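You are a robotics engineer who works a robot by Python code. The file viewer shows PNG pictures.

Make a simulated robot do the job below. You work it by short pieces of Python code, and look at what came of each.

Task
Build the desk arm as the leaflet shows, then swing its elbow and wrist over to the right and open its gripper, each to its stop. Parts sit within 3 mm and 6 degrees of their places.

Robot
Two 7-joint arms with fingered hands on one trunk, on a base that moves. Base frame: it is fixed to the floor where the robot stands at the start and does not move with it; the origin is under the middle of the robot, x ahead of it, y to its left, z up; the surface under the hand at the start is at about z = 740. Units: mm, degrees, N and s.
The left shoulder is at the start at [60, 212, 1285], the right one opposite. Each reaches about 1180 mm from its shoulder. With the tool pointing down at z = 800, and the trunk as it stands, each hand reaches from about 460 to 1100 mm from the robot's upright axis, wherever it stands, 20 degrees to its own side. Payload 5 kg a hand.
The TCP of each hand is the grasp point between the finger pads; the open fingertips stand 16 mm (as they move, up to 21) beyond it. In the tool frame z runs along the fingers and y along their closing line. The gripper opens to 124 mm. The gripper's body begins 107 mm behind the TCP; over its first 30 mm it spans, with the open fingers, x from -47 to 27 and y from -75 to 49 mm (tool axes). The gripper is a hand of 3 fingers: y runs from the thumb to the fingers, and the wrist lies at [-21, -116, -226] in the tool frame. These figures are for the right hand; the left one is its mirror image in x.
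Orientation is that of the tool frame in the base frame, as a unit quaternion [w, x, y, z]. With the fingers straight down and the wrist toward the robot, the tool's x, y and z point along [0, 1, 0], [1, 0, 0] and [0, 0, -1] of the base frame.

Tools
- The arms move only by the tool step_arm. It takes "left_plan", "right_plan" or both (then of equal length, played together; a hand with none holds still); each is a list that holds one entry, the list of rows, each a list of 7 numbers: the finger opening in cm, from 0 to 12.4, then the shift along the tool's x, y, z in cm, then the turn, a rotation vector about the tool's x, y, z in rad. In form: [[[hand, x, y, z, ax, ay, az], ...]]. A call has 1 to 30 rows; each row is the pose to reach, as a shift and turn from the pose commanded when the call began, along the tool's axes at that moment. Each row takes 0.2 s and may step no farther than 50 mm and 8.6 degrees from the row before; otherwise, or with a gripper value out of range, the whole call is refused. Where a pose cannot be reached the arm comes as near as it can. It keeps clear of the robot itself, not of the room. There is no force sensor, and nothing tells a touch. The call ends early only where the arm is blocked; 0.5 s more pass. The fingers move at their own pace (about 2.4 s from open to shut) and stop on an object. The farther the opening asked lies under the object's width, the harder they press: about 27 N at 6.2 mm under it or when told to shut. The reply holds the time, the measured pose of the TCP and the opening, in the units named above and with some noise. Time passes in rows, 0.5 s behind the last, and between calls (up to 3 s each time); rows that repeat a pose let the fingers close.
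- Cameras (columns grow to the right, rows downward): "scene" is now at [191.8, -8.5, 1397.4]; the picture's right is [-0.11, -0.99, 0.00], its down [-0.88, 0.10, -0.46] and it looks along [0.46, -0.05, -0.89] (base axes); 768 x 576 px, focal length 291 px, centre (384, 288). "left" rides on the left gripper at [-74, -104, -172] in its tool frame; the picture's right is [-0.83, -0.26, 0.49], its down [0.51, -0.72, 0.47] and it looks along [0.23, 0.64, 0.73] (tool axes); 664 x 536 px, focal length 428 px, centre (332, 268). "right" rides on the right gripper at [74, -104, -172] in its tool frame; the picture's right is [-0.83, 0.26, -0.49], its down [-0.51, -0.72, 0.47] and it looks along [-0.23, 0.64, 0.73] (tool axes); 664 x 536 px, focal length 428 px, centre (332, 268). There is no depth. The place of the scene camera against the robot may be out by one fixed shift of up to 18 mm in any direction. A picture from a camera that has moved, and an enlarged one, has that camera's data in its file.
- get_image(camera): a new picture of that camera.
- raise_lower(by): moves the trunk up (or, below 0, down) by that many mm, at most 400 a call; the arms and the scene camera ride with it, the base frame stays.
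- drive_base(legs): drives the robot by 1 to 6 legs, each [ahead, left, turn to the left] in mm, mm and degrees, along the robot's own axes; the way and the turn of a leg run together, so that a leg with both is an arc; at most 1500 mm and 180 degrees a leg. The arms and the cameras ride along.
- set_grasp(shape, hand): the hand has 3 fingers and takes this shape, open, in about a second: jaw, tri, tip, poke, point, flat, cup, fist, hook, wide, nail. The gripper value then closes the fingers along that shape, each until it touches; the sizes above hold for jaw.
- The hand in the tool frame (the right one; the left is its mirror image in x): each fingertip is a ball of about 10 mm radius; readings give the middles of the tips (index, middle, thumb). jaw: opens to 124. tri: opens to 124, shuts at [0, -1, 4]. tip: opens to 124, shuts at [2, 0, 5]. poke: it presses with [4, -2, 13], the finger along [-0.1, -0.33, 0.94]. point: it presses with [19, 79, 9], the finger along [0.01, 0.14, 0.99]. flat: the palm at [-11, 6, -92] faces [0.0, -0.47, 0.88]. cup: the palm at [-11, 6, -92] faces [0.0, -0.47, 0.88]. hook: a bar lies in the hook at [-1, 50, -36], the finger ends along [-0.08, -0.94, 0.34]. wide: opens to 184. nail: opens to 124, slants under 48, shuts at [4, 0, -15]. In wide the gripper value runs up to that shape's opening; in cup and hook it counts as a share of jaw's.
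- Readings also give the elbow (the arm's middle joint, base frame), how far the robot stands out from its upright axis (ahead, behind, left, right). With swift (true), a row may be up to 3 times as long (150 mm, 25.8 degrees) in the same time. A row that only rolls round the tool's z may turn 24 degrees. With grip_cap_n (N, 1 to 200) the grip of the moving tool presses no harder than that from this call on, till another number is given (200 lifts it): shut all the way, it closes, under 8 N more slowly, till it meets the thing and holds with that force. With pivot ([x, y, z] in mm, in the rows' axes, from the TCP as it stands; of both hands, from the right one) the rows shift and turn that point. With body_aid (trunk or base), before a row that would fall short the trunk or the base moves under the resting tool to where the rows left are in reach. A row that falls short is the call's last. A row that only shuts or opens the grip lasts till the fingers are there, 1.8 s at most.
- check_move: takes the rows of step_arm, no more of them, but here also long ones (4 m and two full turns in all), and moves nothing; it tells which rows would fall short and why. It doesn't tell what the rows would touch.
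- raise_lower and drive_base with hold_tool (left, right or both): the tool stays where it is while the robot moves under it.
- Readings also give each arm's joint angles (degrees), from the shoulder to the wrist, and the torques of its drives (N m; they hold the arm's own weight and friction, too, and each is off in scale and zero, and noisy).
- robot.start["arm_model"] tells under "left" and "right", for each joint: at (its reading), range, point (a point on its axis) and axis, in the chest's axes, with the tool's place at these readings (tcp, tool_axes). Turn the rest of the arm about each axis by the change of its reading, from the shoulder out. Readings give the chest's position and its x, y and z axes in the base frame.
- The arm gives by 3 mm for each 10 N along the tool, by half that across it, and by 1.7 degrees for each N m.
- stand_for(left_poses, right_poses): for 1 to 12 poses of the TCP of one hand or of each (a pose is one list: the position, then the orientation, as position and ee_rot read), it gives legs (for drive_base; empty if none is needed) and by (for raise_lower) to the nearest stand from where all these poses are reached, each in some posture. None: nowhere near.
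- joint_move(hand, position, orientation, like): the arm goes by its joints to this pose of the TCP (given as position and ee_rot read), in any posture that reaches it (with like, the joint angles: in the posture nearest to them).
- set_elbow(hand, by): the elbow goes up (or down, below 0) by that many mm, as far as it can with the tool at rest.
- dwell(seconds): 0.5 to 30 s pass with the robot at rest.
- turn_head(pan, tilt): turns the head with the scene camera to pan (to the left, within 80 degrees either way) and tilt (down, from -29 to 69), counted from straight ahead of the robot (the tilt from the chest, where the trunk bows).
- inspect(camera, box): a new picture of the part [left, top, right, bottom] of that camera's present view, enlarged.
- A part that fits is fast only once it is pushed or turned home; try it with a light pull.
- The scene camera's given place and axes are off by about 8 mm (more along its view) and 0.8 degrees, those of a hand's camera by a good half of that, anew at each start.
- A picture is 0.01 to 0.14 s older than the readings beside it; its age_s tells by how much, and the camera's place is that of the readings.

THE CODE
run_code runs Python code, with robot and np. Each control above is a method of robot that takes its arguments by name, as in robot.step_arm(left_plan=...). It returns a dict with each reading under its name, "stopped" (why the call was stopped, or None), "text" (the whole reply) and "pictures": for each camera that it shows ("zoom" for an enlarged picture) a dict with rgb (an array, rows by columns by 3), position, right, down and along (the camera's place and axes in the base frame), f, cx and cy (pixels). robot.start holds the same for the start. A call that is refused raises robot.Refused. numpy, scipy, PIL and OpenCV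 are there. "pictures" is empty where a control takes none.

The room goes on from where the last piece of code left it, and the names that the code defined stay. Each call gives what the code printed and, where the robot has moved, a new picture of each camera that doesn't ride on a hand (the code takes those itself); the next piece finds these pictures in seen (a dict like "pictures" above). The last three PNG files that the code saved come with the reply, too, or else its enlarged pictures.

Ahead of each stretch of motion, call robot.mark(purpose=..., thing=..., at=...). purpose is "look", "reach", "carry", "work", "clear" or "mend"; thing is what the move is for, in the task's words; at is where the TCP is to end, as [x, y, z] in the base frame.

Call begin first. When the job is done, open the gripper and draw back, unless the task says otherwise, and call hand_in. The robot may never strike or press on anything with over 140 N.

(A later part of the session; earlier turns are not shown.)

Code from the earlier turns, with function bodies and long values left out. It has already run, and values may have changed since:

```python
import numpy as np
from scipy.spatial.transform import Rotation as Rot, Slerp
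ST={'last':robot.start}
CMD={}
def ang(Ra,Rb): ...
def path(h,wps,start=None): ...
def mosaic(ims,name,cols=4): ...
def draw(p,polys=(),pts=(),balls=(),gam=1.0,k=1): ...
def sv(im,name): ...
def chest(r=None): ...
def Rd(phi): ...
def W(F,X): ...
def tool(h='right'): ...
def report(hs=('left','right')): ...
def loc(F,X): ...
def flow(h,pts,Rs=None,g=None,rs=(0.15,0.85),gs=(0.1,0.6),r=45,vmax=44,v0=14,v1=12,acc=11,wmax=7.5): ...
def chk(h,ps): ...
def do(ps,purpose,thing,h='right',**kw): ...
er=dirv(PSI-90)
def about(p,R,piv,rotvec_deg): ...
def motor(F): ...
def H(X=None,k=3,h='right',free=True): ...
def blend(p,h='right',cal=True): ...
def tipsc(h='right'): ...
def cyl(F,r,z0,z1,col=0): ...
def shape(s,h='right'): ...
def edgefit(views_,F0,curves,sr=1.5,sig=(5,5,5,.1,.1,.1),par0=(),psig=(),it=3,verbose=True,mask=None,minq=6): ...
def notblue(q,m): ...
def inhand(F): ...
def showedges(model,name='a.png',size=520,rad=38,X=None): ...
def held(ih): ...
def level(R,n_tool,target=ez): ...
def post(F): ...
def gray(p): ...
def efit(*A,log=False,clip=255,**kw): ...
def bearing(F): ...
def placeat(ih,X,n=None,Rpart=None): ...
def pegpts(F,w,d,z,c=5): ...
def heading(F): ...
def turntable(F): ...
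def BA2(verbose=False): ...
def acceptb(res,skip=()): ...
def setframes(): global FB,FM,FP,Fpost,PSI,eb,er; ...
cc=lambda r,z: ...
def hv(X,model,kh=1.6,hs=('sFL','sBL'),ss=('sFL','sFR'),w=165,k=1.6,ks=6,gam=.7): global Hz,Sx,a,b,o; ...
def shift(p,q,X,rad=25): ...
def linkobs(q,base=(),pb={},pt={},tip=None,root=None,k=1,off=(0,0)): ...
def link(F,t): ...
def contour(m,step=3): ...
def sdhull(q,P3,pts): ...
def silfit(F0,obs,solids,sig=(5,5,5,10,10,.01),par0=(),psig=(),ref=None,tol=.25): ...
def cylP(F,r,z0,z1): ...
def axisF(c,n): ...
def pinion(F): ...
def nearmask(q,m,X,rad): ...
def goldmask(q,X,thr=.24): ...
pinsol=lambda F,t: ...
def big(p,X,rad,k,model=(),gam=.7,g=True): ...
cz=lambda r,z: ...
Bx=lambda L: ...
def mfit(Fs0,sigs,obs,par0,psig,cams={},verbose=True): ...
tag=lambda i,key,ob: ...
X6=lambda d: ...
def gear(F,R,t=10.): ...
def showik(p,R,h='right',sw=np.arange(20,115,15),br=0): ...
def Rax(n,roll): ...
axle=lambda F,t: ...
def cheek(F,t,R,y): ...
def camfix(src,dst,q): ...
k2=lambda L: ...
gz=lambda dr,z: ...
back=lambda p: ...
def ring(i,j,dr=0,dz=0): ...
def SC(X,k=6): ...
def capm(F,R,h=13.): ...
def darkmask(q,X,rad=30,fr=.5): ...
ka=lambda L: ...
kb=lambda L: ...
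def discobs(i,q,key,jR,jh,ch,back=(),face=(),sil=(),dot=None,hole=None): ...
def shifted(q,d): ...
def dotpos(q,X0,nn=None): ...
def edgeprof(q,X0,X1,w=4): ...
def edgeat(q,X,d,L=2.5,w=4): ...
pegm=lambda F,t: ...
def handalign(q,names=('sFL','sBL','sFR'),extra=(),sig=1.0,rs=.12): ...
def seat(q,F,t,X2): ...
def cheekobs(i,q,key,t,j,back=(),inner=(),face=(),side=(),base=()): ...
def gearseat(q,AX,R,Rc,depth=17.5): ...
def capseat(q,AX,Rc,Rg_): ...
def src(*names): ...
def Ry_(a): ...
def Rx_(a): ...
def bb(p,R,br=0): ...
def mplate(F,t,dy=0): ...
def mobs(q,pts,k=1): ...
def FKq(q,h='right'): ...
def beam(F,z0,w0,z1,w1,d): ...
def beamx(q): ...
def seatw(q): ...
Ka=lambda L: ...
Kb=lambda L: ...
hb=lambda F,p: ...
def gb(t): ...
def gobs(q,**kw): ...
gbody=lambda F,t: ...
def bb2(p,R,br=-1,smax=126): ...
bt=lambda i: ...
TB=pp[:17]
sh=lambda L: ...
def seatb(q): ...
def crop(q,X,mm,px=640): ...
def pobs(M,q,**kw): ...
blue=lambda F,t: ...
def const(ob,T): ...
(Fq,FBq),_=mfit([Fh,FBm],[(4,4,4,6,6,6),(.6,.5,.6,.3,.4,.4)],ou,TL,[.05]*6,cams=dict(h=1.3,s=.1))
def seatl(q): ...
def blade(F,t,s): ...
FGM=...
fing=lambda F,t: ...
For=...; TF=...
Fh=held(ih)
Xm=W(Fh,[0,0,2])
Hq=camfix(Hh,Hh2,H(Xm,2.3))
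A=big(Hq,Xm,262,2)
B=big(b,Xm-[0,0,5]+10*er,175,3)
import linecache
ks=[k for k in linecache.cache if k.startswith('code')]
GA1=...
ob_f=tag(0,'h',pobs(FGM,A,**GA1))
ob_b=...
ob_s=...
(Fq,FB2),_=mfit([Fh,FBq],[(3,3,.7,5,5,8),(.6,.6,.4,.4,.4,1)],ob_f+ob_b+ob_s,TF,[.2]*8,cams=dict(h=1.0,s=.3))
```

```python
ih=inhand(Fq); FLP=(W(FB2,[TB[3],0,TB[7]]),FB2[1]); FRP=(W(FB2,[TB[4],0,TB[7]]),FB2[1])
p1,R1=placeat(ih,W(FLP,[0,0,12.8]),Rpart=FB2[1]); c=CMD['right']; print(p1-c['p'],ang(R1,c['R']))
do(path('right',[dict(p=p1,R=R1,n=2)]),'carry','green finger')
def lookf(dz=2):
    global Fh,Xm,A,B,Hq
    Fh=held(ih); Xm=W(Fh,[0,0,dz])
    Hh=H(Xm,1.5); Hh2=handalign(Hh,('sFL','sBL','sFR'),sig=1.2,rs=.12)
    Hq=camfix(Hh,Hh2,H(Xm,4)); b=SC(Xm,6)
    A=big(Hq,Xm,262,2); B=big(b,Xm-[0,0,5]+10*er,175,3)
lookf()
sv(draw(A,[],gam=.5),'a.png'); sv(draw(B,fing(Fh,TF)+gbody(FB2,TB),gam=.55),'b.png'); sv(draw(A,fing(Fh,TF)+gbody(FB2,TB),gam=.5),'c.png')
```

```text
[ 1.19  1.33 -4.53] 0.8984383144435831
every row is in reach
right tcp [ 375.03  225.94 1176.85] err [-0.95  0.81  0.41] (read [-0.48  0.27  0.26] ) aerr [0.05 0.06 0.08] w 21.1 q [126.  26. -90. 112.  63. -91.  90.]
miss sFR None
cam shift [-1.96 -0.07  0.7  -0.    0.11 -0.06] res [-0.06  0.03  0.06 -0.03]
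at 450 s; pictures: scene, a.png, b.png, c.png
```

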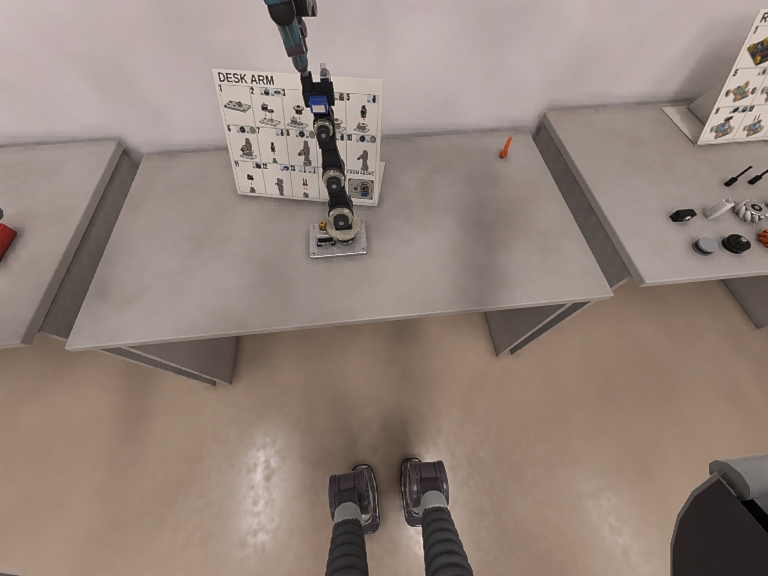

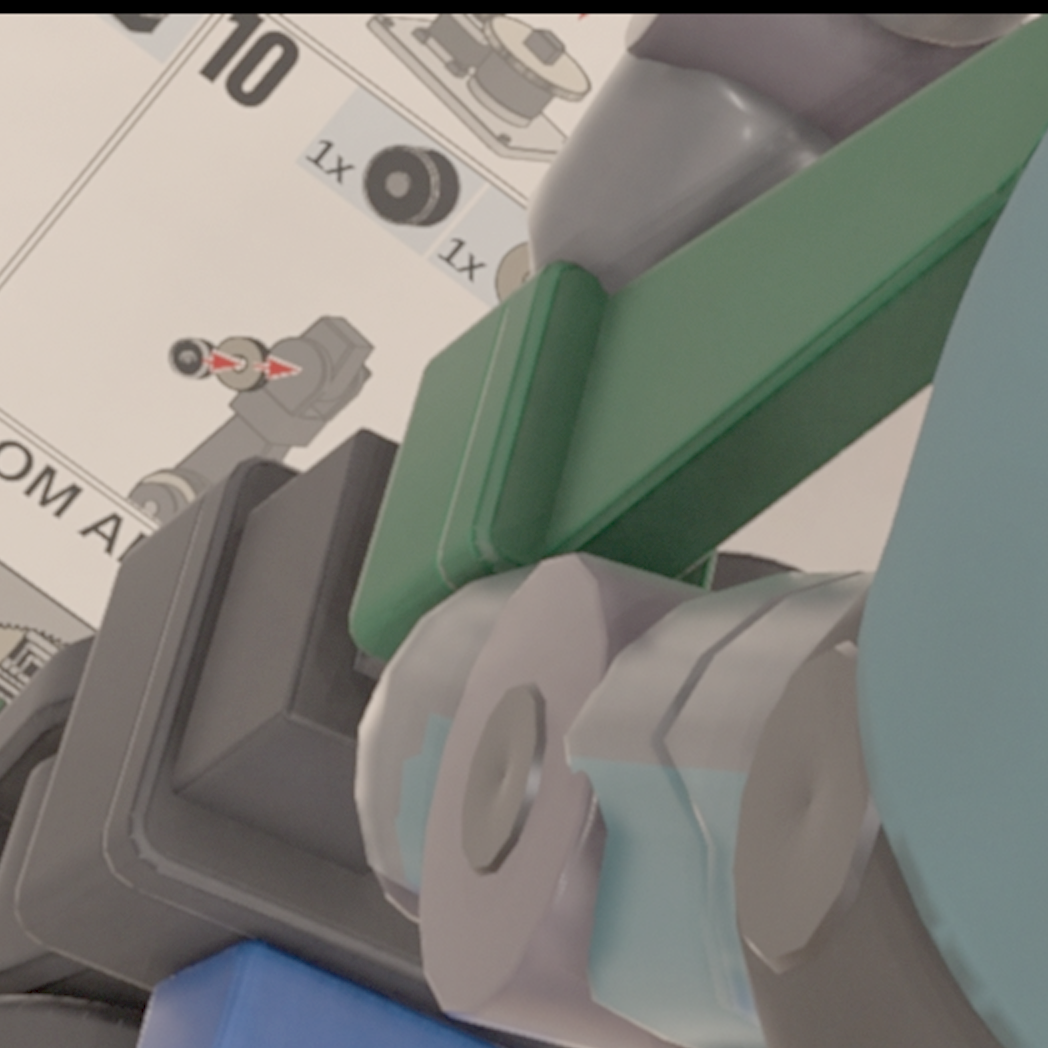

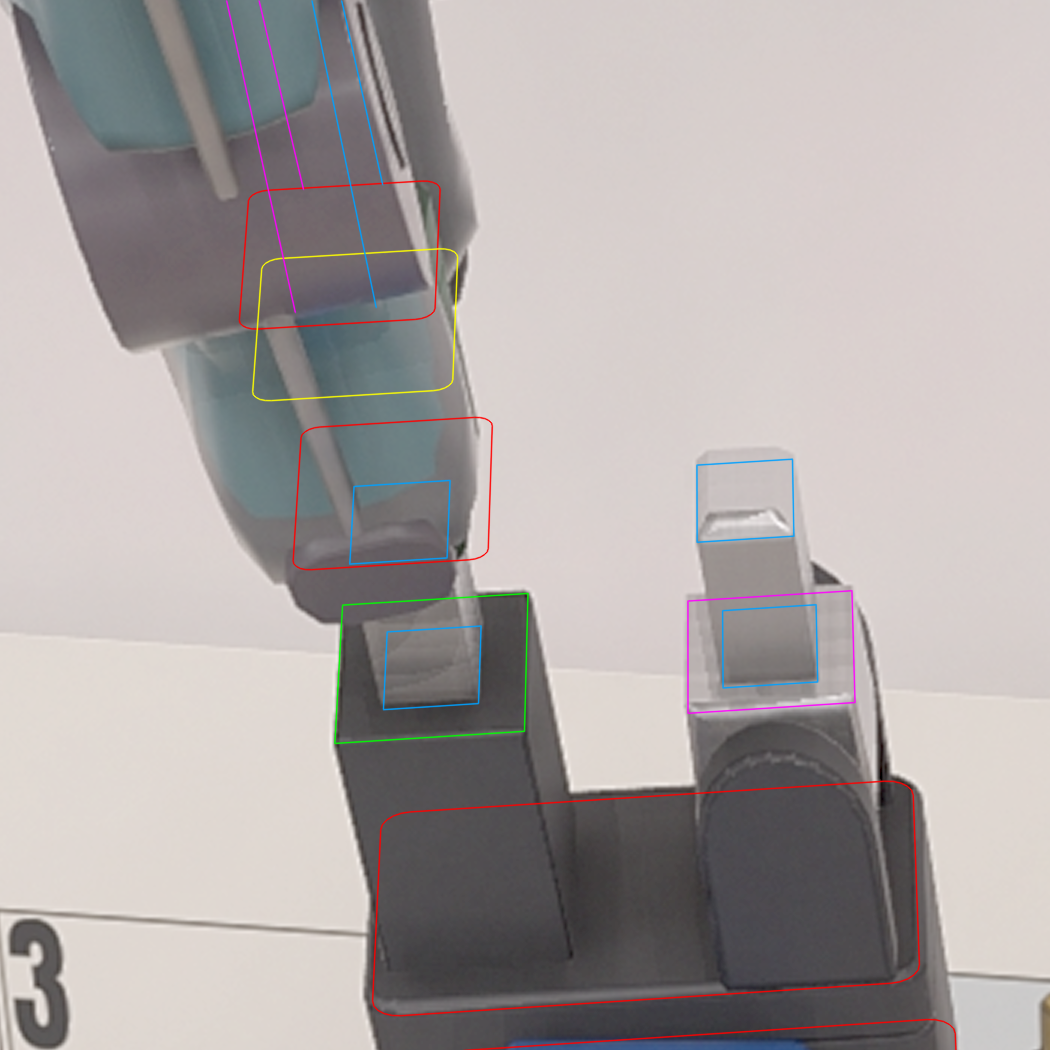

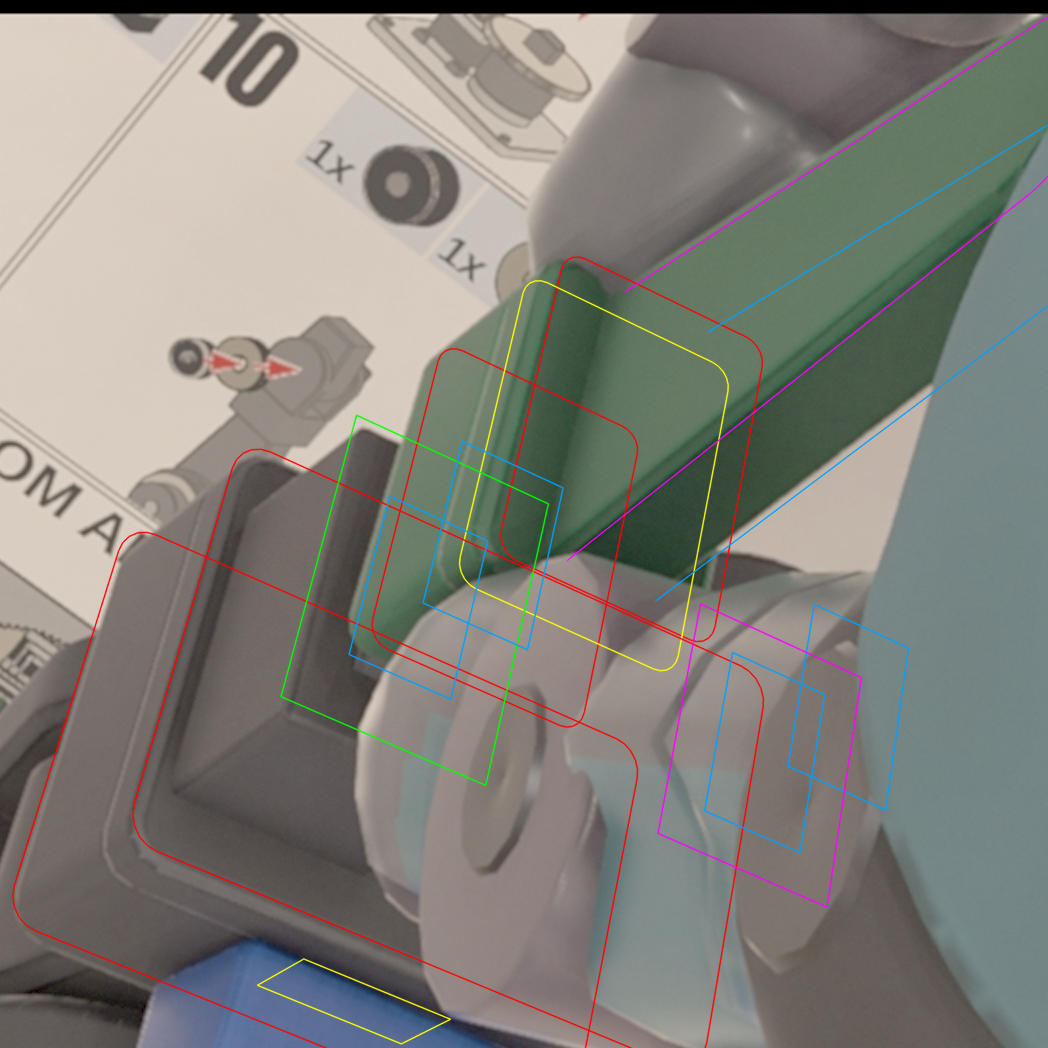

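```python
GA2=dict(base=[(427,365),(390,490),(350,625),(357,648),(378,658)],seam=[(505,312),(470,440),(439,560),(452,588)],top=[(548,272),(562,261),(590,277),(515,420),(482,545),(495,568),(712,570)],root={3:(608,296),0:(548,557)},fm=[(700,238),(850,140),(1000,42),(600,510),(800,350),(980,208)],fp=[(700,565),(820,470),(925,388)])
ob_f=tag(0,'h',pobs(FGM,A,**GA2))
ob_b=tag(1,'h',const(gobs(A,post={3:(362,429),0:(289,713)},lb={0:(356,668)},base=[(120,570),(70,730),(15,915),(30,938),(140,985)],top=[(245,465),(190,620),(137,820),(150,855),(300,922)]),TB))
ob_s=tag(1,'s',const(gobs(B,post={0:(334,742),1:(525,732),2:(528,593)},lb={0:(383,705),1:(478,702)},jaw={0:(689,712),3:(686,595),2:(853,588)},rb={0:(722,685),1:(818,682)},rt={0:(697,542),1:(792,536)}),TB))
(Fq,FB3),_=mfit([Fh,FB2],[(3,3,.7,2,2,3),(.6,.6,.4,.4,.4,1)],ob_f+ob_b+ob_s,TF,[.2]*8,cams=dict(h=1.0,s=.3))
print('finger rel peg',loc((W(FB3,[TB[3],0,TB[7]]),FB3[1]),Fq[0]),'rot',np.degrees(Rot.from_matrix(FB3[1].T@Fq[1]).as_rotvec()))
print(inhand(Fq)[0]); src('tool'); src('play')
```

```text
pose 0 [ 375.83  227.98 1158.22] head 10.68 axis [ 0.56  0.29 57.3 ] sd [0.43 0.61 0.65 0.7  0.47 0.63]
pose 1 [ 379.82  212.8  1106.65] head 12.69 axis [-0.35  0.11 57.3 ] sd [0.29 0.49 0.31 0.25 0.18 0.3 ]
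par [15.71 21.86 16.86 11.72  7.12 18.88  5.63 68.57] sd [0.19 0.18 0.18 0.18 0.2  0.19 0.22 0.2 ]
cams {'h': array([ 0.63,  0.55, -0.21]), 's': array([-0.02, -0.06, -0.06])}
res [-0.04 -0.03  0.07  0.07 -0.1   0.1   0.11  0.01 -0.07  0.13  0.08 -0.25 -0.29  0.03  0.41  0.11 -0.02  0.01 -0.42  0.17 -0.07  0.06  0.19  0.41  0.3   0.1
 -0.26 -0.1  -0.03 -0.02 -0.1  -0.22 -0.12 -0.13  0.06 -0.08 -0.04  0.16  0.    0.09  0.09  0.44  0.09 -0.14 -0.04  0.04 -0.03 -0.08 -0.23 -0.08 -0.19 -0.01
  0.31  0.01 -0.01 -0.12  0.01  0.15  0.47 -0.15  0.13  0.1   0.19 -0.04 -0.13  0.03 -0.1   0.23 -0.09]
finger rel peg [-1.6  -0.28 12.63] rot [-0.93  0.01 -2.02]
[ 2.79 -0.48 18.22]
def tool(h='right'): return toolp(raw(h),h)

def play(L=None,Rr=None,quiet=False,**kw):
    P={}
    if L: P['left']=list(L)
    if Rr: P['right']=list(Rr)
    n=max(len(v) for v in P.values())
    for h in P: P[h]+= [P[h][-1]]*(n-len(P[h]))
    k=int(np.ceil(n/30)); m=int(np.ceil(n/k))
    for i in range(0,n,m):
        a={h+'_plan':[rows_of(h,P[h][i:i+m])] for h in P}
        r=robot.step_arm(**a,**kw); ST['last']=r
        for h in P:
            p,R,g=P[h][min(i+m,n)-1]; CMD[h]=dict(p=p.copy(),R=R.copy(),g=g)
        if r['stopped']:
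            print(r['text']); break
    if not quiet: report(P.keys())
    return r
at 450 s; pictures: none, as the robot has not moved
```

```python
c=CMD['right']; A_prev=A; Fq_prev=Fq; t_prev=tool('right')
p1,R1=about(c['p']+FB3[1]@[1.35,0.25,-0.2],c['R'],held(ih)[0],[0,0,1.0])
do(path('right',[dict(p=p1,R=R1,n=1)]),'carry','green finger')
ih=(np.array([1.5,0,18.22]),ih[1])
lookf()
sv(draw(A,[],gam=.5),'a.png'); sv(draw(B,fing(Fh,TF)+gbody(FB2,TB),gam=.55),'b.png')
print(tool('right')[0]-t_prev[0])
```

```text
every row is in reach
right tcp [ 376.38  224.85 1177.52] err [-0.19  0.99  1.27] (read [ 0.63 -0.97  0.95] ) aerr [ 0.03  0.13 -0.21] w 21.1 q [126.  27. -90. 112.  63. -90.  89.]
miss sFR None
cam shift [-1.24  0.18  0.97  0.02  0.07 -0.2 ] res [-0.11  0.02  0.13 -0.02]
[ 1.35 -1.09  0.67]
at 451 s; pictures: scene, a.png, b.png
```

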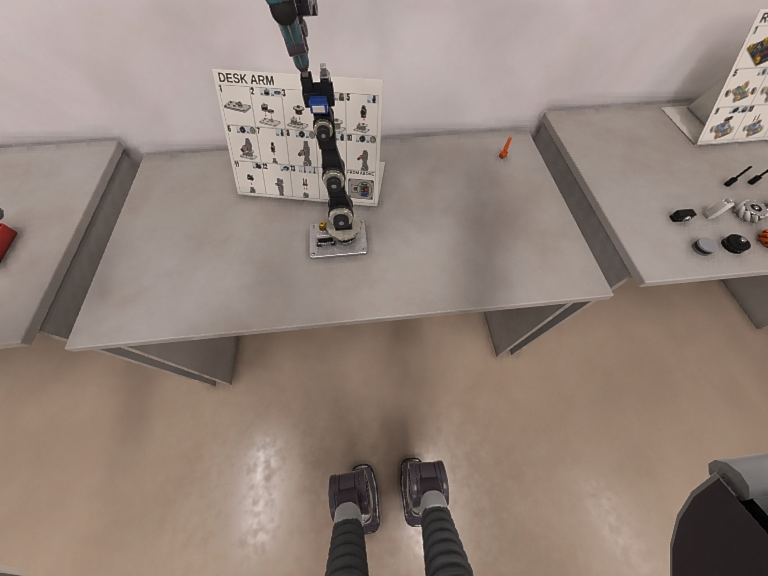

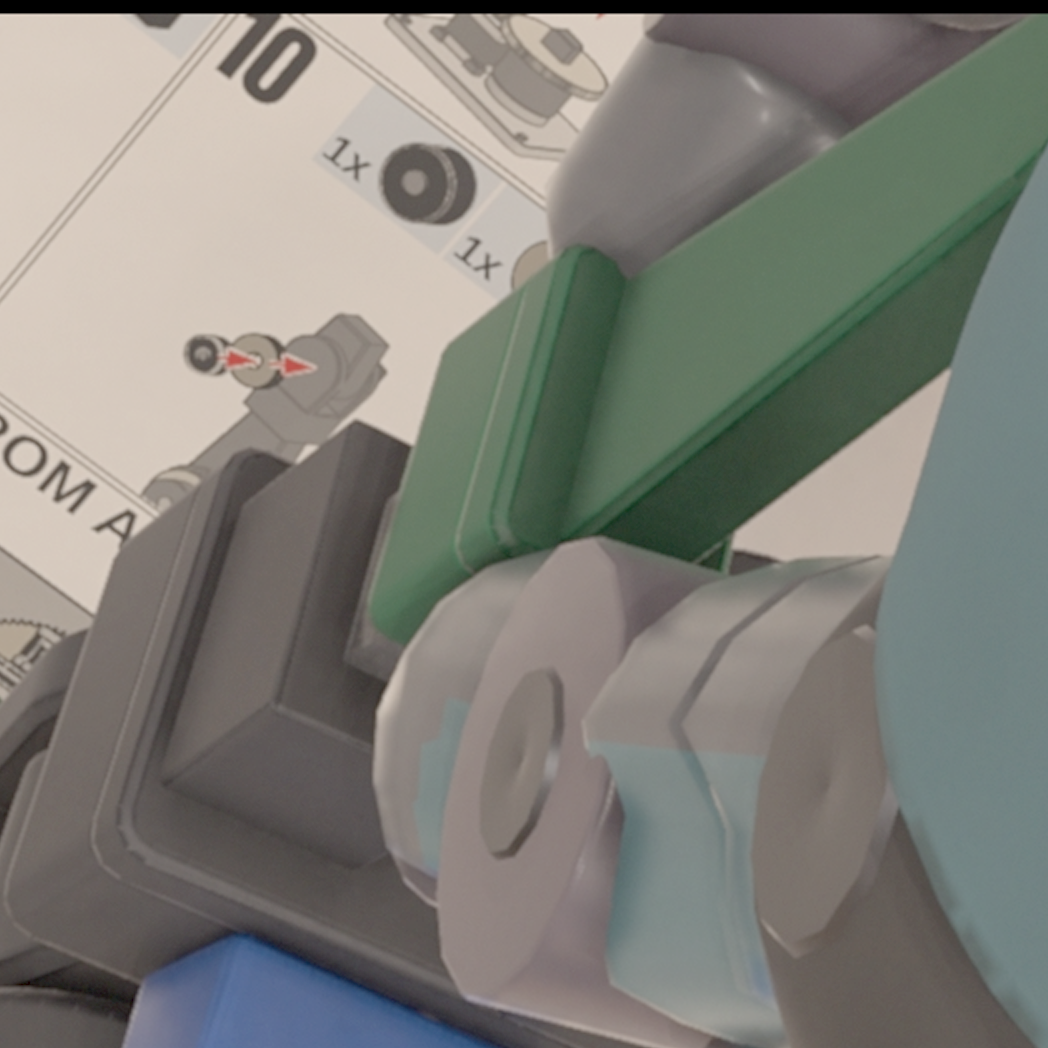

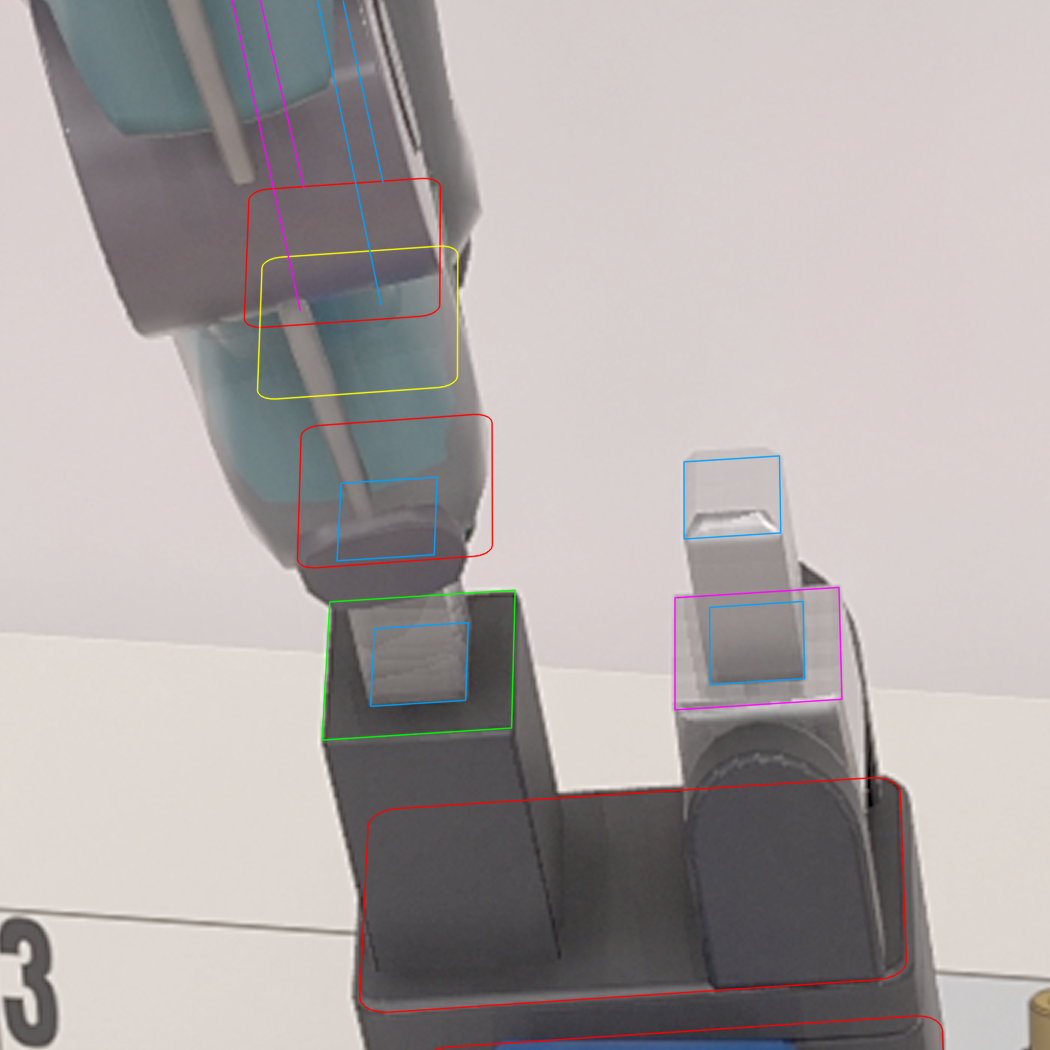

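```python
GA3=dict(base=[(444,353),(408,478),(369,610),(376,633),(397,643)],seam=[(524,292),(488,425),(456,545),(470,572)],top=[(566,257),(580,246),(608,262),(533,405),(500,530),(513,553),(729,555)],root={3:(626,281),0:(566,542)},fm=[(718,223),(868,125),(1018,27),(618,495),(818,335),(998,193)],fp=[(718,550),(838,455),(943,373)])
ob_f=tag(0,'h',pobs(FGM,A,**GA3))
ob_b=tag(1,'h',const(gobs(A,post={3:(355,421),0:(275,707)},lb={0:(344,661),3:(389,501)},base=[(120,548),(65,720),(6,895),(18,925),(128,977)],top=[(237,457),(180,615),(123,810),(137,846),(300,918)]),TB))
ob_s=tag(1,'s',const(gobs(B,post={0:(321,741),1:(512,731),2:(515,592)},lb={0:(370,704),1:(465,701)},jaw={0:(676,711),3:(673,594),2:(840,587)},rb={0:(709,684),1:(805,681)},rt={0:(684,541),1:(779,535)}),TB))
(Fq,FB3),_=mfit([(Fh[0]+[0,0,.8],Fh[1]),FB2],[(3,3,.7,2,2,3),(.6,.6,.4,.4,.4,1)],ob_f+ob_b+ob_s,TF,[.2]*8,cams=dict(h=1.0,s=.3))
print('finger rel peg',loc((W(FB3,[TB[3],0,TB[7]]),FB3[1]),Fq[0]),'rot',np.degrees(Rot.from_matrix(FB3[1].T@Fq[1]).as_rotvec()))
print(inhand(Fq)[0])
```

```text
pose 0 [ 377.09  226.69 1158.82] head 11.41 axis [ 0.4   0.34 57.3 ] sd [0.43 0.6  0.65 0.69 0.47 0.63]
pose 1 [ 379.81  212.79 1106.6 ] head 12.69 axis [-0.5  0.1 57.3] sd [0.29 0.48 0.3  0.28 0.17 0.3 ]
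par [15.69 21.84 16.84 11.71  7.11 18.88  5.63 68.57] sd [0.18 0.17 0.18 0.18 0.2  0.2  0.22 0.2 ]
cams {'h': array([ 0.22,  0.76, -0.14]), 's': array([ 0.01, -0.07, -0.03])}
res [-0.04 -0.06  0.02  0.06 -0.09  0.14  0.11  0.07 -0.12  0.13  0.07 -0.27 -0.3   0.01  0.4   0.06 -0.01 -0.01 -0.44  0.18 -0.06  0.07  0.19  0.4   0.3   0.1
 -0.27 -0.11 -0.03 -0.01 -0.13 -0.11 -0.33 -0.06 -0.   -0.16  0.04 -0.01 -0.18  0.03 -0.07  0.17  0.2   0.51  0.28 -0.07 -0.19  0.07 -0.01 -0.07 -0.21 -0.08
 -0.25  0.    0.32  0.02 -0.01 -0.13  0.01  0.14  0.4  -0.17  0.06  0.1   0.18 -0.05 -0.14  0.02 -0.07  0.21 -0.07]
finger rel peg [-0.04  0.83 13.28] rot [-0.93 -0.05 -1.28]
[ 2.64  0.26 17.46]
at 451 s; pictures: none, as the robot has not moved
```

```python
ih=inhand(Fq); c=CMD['right']
p0g=c['p']+FB3[1]@[0.15,-0.5,0]; Rg=c['R']; 
do(path('right',[dict(p=p0g+[0,0,-1.0]),dict(p=p0g+[0,0,-5.5],n=2)]),'carry','green finger')
lookf()
sv(draw(A,[],gam=.5),'a.png'); sv(draw(B,gbody(FB2,TB),gam=.55),'b.png')
```

```text
every row is in reach
right tcp [ 375.09  225.34 1170.84] err [-1.02  1.72  0.1 ] (read [ 0.39 -0.91 -0.24] ) aerr [-0.01  0.09 -0.13] w 21.1 q [125.  27. -90. 112.  63. -90.  89.]
miss sFR None
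cam shift [-1.12  0.07  0.75  0.01  0.07 -0.14] res [-0.09  0.02  0.1  -0.02]
at 452 s; pictures: scene, a.png, b.png
```

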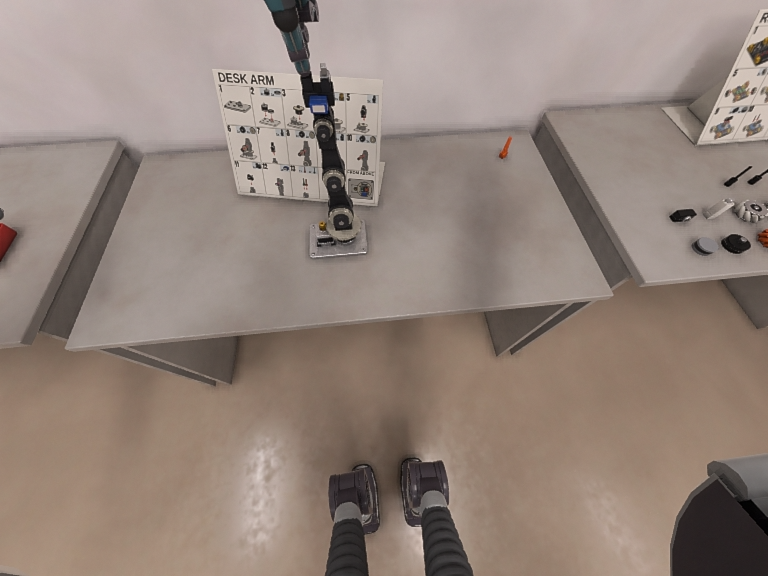

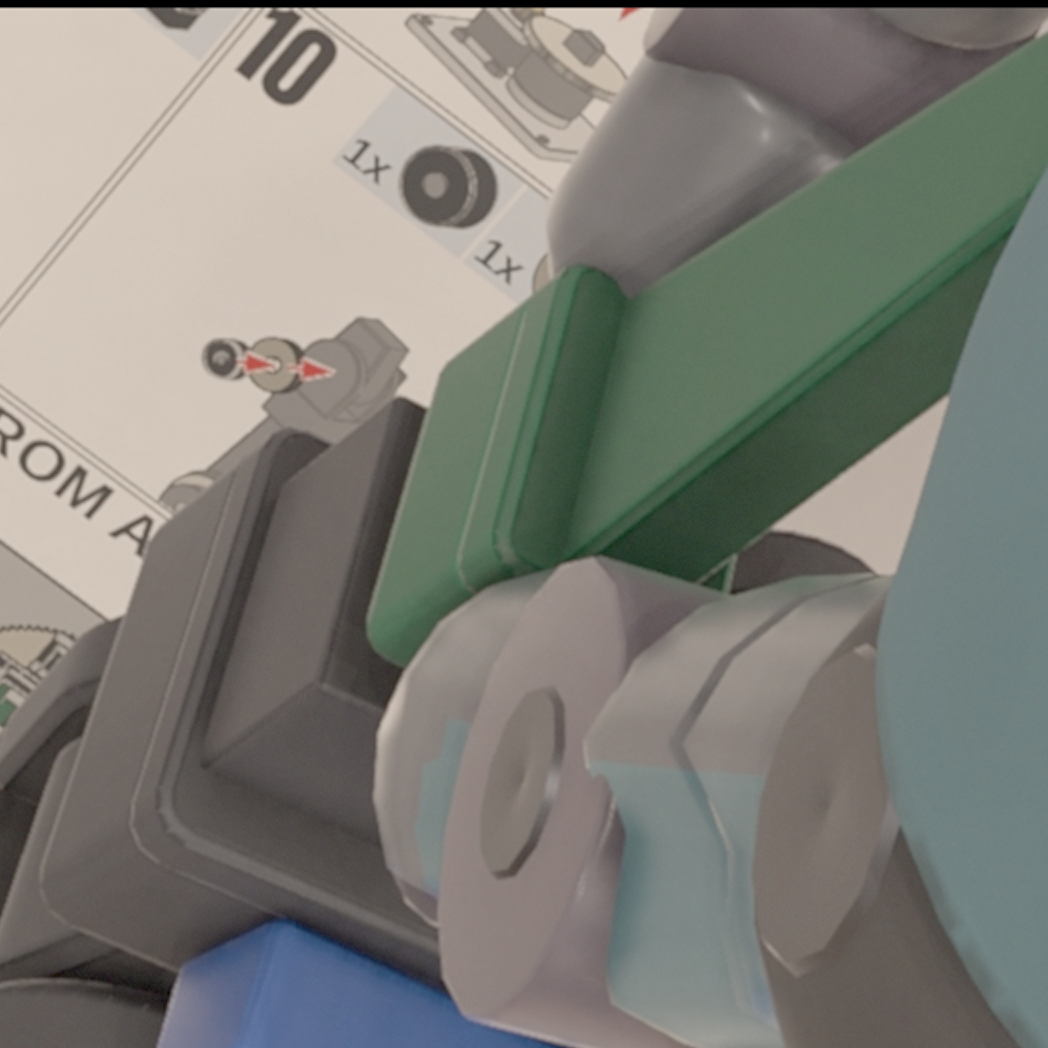

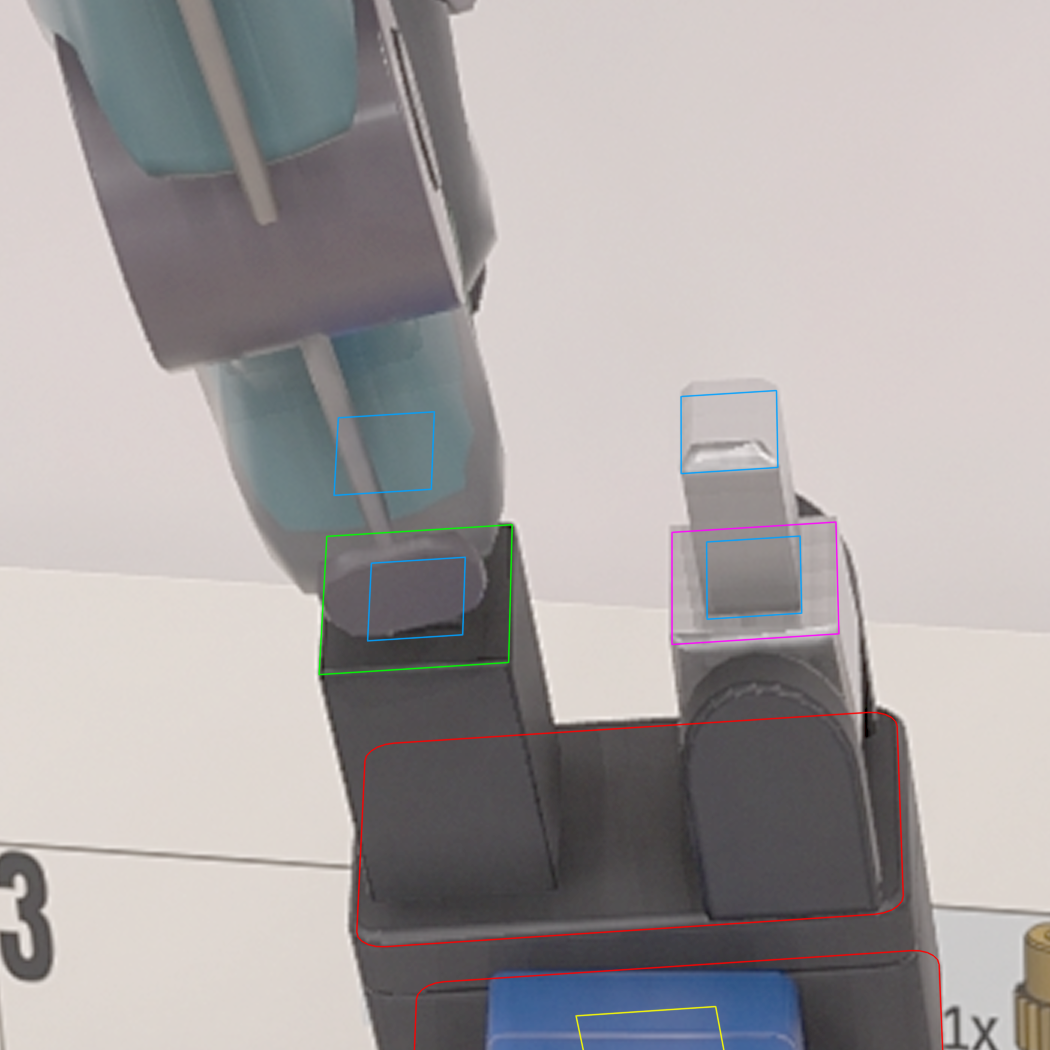

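```python
do(path('right',[dict(p=p0g+[0,0,-10.5],n=2),dict(p=p0g+[0,0,-17.5],n=4),dict(n=1)]),'work','green finger')
print(ST['last']['right_fingertips'])
Xm=W(FLP,[0,0,4]); Hq=H(Xm,4); A=big(Hq,Xm,262,2); B=big(SC(Xm,6),Xm+10*er,175,3)
sv(draw(A,[],gam=.5),'a.png'); sv(draw(B,gbody(FB2,TB),gam=.55),'b.png')
```

```text
every row is in reach
right tcp [ 374.24  224.62 1163.57] err [-1.87  1.01  4.83] (read [-0.71  0.39  5.26] ) aerr [ 0.15 -0.05 -0.17] w 21.1 q [124.  27. -90. 112.  62. -90.  89.]
[[2.1, 17.8, 3.7], [-12.7, -2.9, -71.8], [0.9, -18.5, 3.0]]
at 453 s; pictures: scene, a.png, b.png
```

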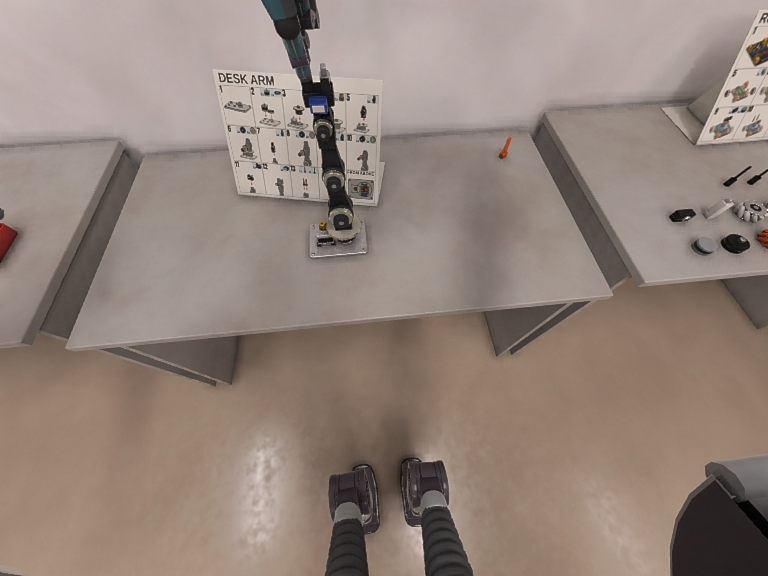

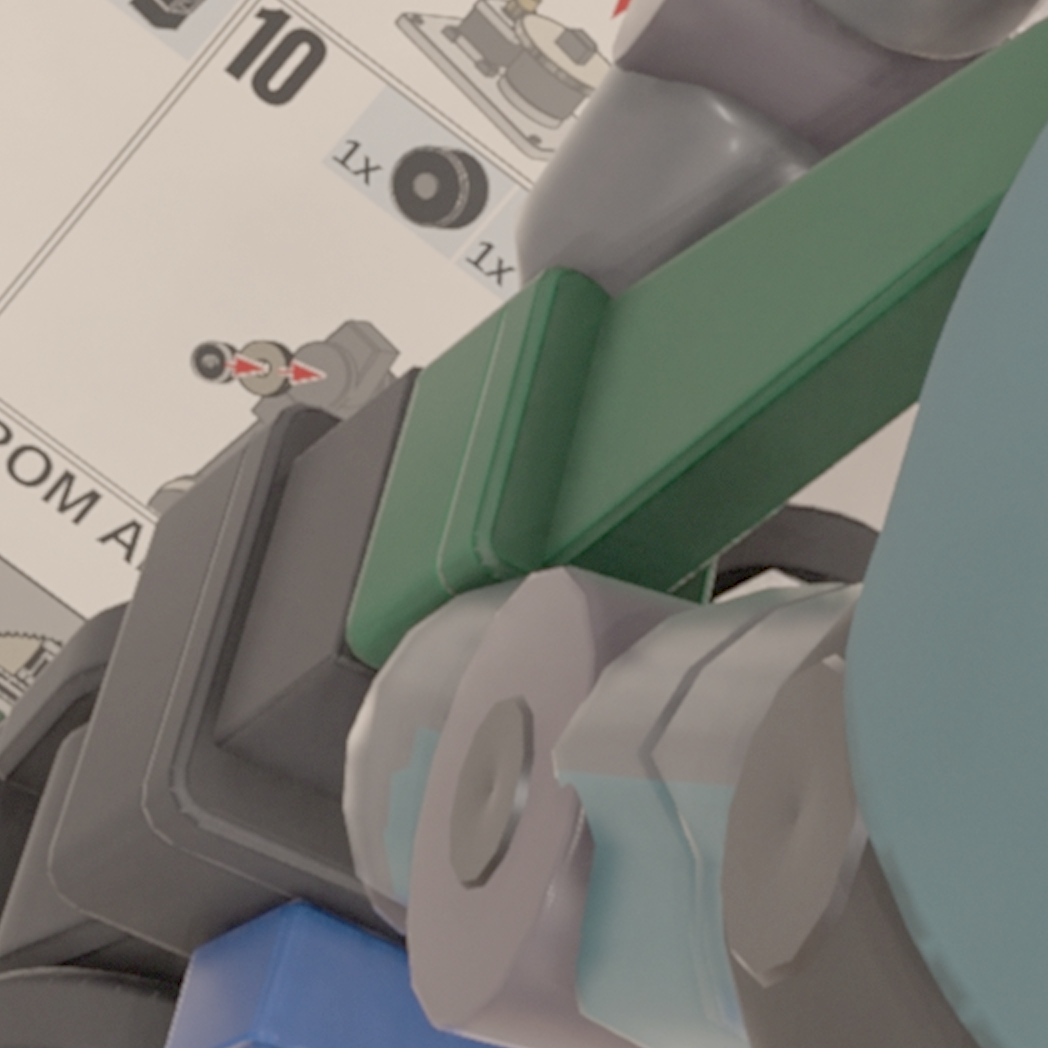

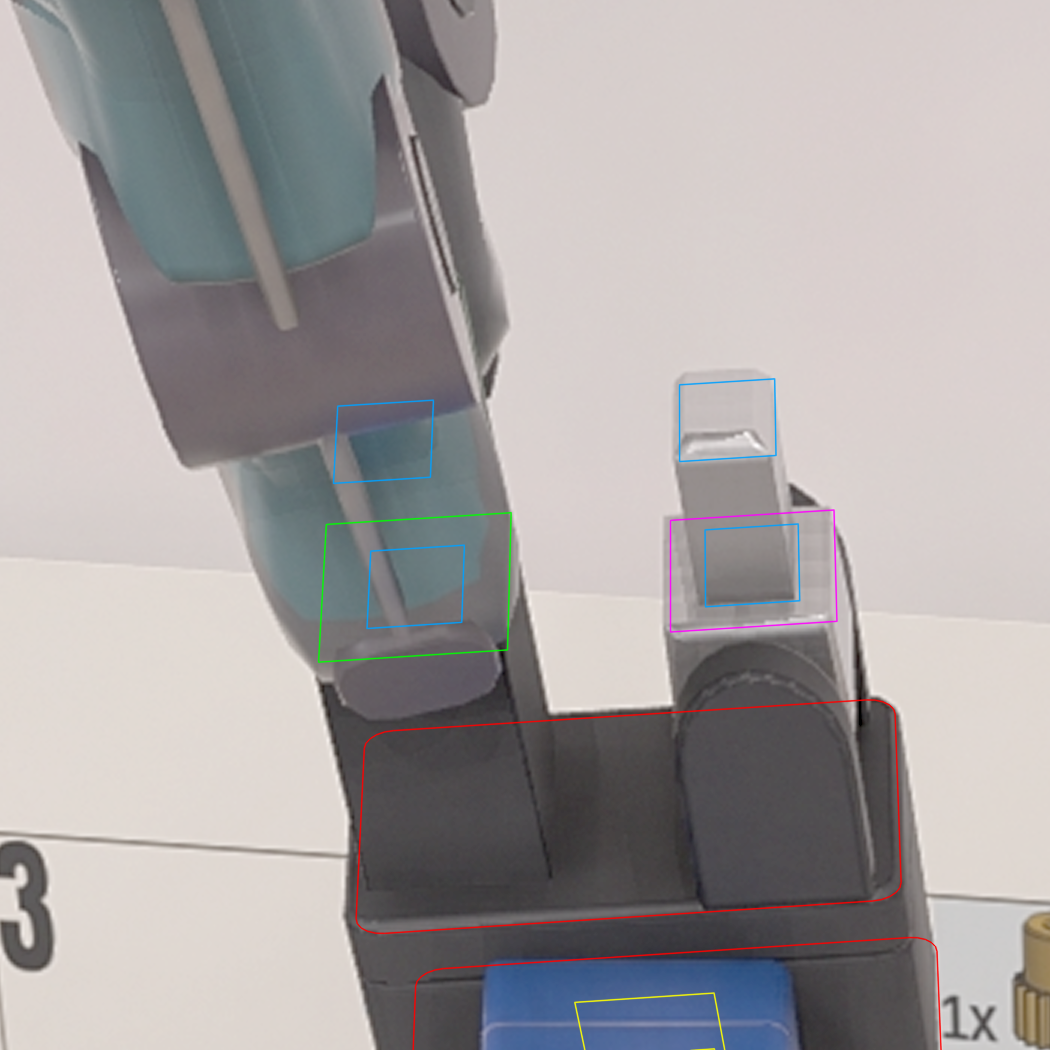

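```python
A_press=A
do(path('right',[dict(p=p0g+[0,0,-8.3],n=3),dict(n=1)]),'work','green finger')
Hq=H(Xm,4); A=big(Hq,Xm,262,2)
mosaic([draw(A_press,[],gam=.5),draw(A,[],gam=.5)],'a.png')
```

```text
every row is in reach
right tcp [ 375.52  224.8  1165.27] err [-0.59  1.19 -2.67] (read [ 0.49 -0.21 -3.14] ) aerr [-0.05  0.23 -0.28] w 20.6 q [124.  27. -90. 113.  62. -90.  89.]
at 454 s; pictures: scene
```

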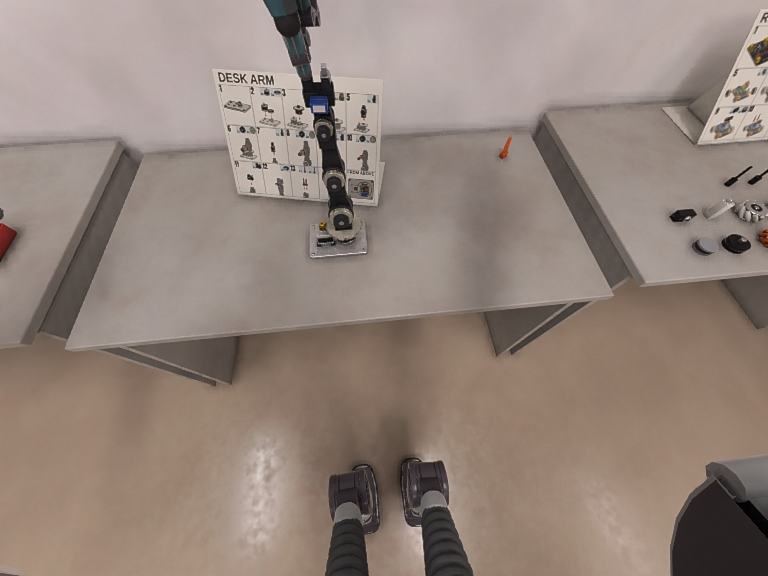

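```python
sv(draw(A,[],gam=.5),'a.png')
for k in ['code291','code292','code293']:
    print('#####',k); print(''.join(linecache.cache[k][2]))
print(For[0],heading(For)); print(CMD['right'])
```

```text
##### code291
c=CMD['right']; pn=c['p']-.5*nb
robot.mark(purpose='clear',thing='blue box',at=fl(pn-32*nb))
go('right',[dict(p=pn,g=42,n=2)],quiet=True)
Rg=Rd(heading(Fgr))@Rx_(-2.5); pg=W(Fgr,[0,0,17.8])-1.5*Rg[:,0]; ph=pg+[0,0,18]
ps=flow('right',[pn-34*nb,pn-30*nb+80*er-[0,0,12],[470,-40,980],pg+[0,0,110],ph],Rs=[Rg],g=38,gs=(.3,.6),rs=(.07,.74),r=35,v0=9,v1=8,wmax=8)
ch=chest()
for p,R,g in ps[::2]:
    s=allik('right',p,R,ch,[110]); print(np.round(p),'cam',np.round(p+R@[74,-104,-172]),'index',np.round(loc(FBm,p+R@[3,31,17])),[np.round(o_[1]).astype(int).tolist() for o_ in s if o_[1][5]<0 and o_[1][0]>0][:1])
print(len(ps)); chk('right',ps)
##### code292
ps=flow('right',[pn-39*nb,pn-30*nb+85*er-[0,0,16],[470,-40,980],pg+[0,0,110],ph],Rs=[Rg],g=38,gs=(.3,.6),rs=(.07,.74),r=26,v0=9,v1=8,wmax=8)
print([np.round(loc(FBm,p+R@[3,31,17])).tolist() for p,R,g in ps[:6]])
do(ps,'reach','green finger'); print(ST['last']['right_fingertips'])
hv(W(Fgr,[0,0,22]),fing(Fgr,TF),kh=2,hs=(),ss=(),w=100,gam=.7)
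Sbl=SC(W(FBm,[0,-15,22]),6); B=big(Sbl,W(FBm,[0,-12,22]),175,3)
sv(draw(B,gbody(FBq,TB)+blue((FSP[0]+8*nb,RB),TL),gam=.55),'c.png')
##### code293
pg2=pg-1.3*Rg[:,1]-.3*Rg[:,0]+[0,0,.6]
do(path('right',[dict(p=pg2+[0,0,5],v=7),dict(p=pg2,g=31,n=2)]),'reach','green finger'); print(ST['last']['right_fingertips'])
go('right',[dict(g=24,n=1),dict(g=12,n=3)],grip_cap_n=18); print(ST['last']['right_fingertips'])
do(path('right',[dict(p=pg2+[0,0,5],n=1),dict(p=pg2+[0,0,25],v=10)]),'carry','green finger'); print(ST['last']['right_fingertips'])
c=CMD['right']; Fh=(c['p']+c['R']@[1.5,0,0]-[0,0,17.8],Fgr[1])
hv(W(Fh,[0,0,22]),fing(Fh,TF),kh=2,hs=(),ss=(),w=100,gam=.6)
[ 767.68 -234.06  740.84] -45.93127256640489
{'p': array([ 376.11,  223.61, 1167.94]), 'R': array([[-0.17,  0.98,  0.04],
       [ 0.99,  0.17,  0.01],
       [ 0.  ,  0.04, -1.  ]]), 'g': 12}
at 454 s; pictures: a.png
```

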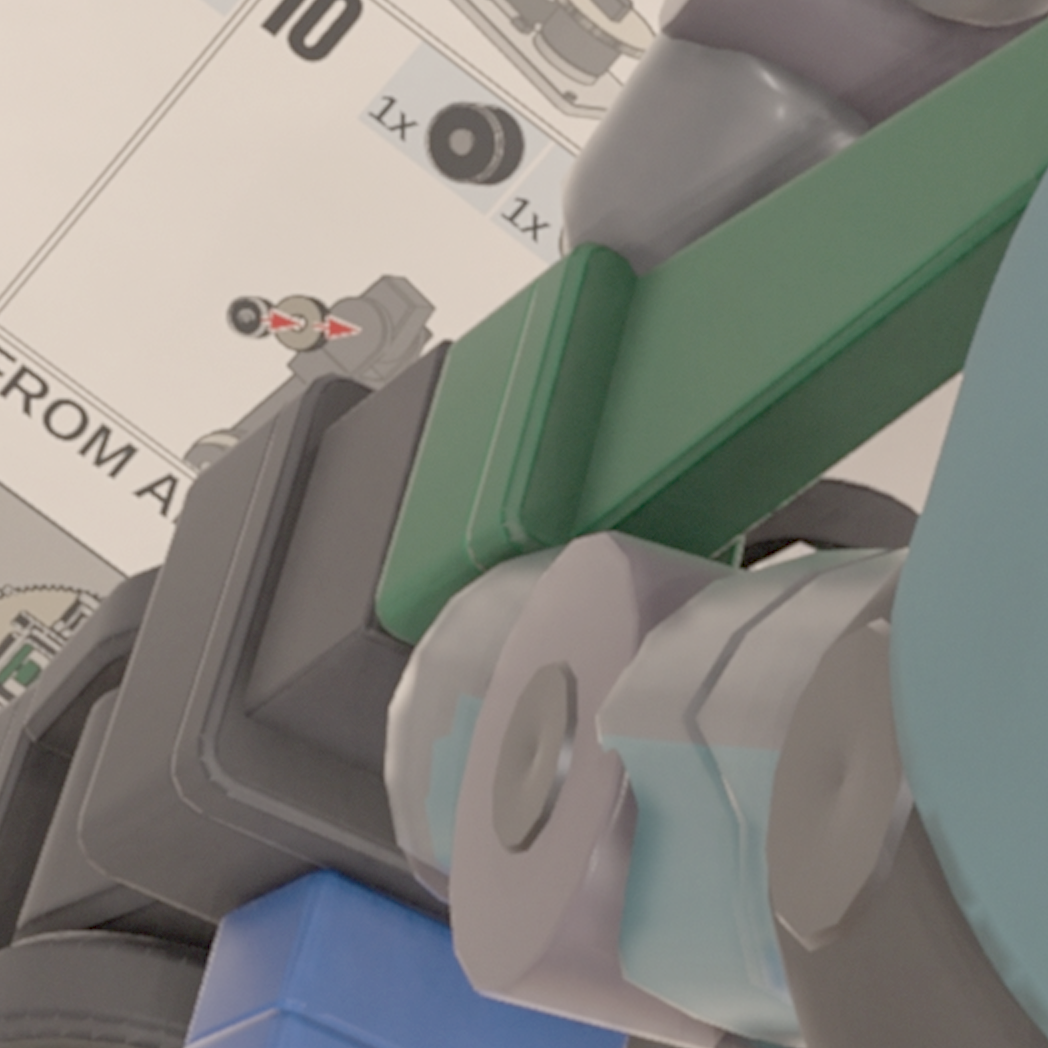

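```python
c=CMD['right']; pn=c['p']-[0,0,2.6]
Ro=Rd(heading(For))@Rx_(-2.5); po=W(For,[0,0,17.8])-1.5*Ro[:,0]; ph=po+[0,0,18]
sav=dict(CMD['right']); CMD['right']=dict(p=pn,R=c['R'],g=38)
ps=flow('right',[pn+22*er+[0,0,22],pn+110*er+[0,0,30],[620,-90,1010],po+[0,0,110],ph],Rs=[Ro],g=38,rs=(.12,.76),r=45,v0=9,v1=8,wmax=8)
CMD['right']=sav
ch=chest()
for p,R,g in ps[::2]:
    print(np.round(p),'cam',np.round(p+R@[74,-104,-172]),'wrist',np.round(p+R@[-21,-116,-226]),'TCP in body',np.round(loc(FB3,p)))
print(len(ps)); chk('right',ps); print(bb2(po,Ro))
b=SC(W(For,[0,0,25]),6); B=big(b,W(For,[0,0,25]),60,8); sv(draw(B,fing(For,TF),gam=.7),'b.png')
```

```text
[ 378.  214. 1176.] cam [ 256.  267. 1343.] wrist [ 259.  171. 1397.] TCP in body [-1. -1. 69.]
[ 391.  157. 1191.] cam [ 269.  211. 1359.] wrist [ 271.  114. 1412.] TCP in body [57. -0. 85.]
[ 432.   87. 1169.] cam [ 317.  156. 1337.] wrist [ 307.   60. 1390.] TCP in body [134.  23.  62.]
[ 486.   36. 1123.] cam [ 384.  123. 1291.] wrist [ 359.   30. 1344.] TCP in body [196.  65.  15.]
[ 540.  -15. 1077.] cam [ 454.   87. 1245.] wrist [ 414.    0. 1298.] TCP in body [257. 106. -31.]
[ 594.  -66. 1032.] cam [ 526.   49. 1199.] wrist [ 472.  -30. 1253.] TCP in body [319. 147. -77.]
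[ 647. -117.  984.] cam [ 599.    8. 1151.] wrist [ 532.  -61. 1205.] TCP in body [ 380.  187. -125.]
[ 698. -167.  935.] cam [ 671.  -36. 1102.] wrist [ 594.  -93. 1155.] TCP in body [ 440.  226. -175.]
[ 749. -217.  884.] cam [ 724.  -86. 1052.] wrist [ 646. -142. 1105.] TCP in body [ 500.  264. -226.]
[ 767. -235.  814.] cam [ 742. -104.  981.] wrist [ 664. -159. 1034.] TCP in body [ 521.  277. -297.]
[ 767. -235.  777.] cam [ 742. -104.  944.] wrist [ 664. -159.  997.] TCP in body [ 521.  276. -334.]
21
every row is in reach
(21, 38, [74, 16, -12, 40, -14, -68, 62])
at 454 s; pictures: scene, b.png
```

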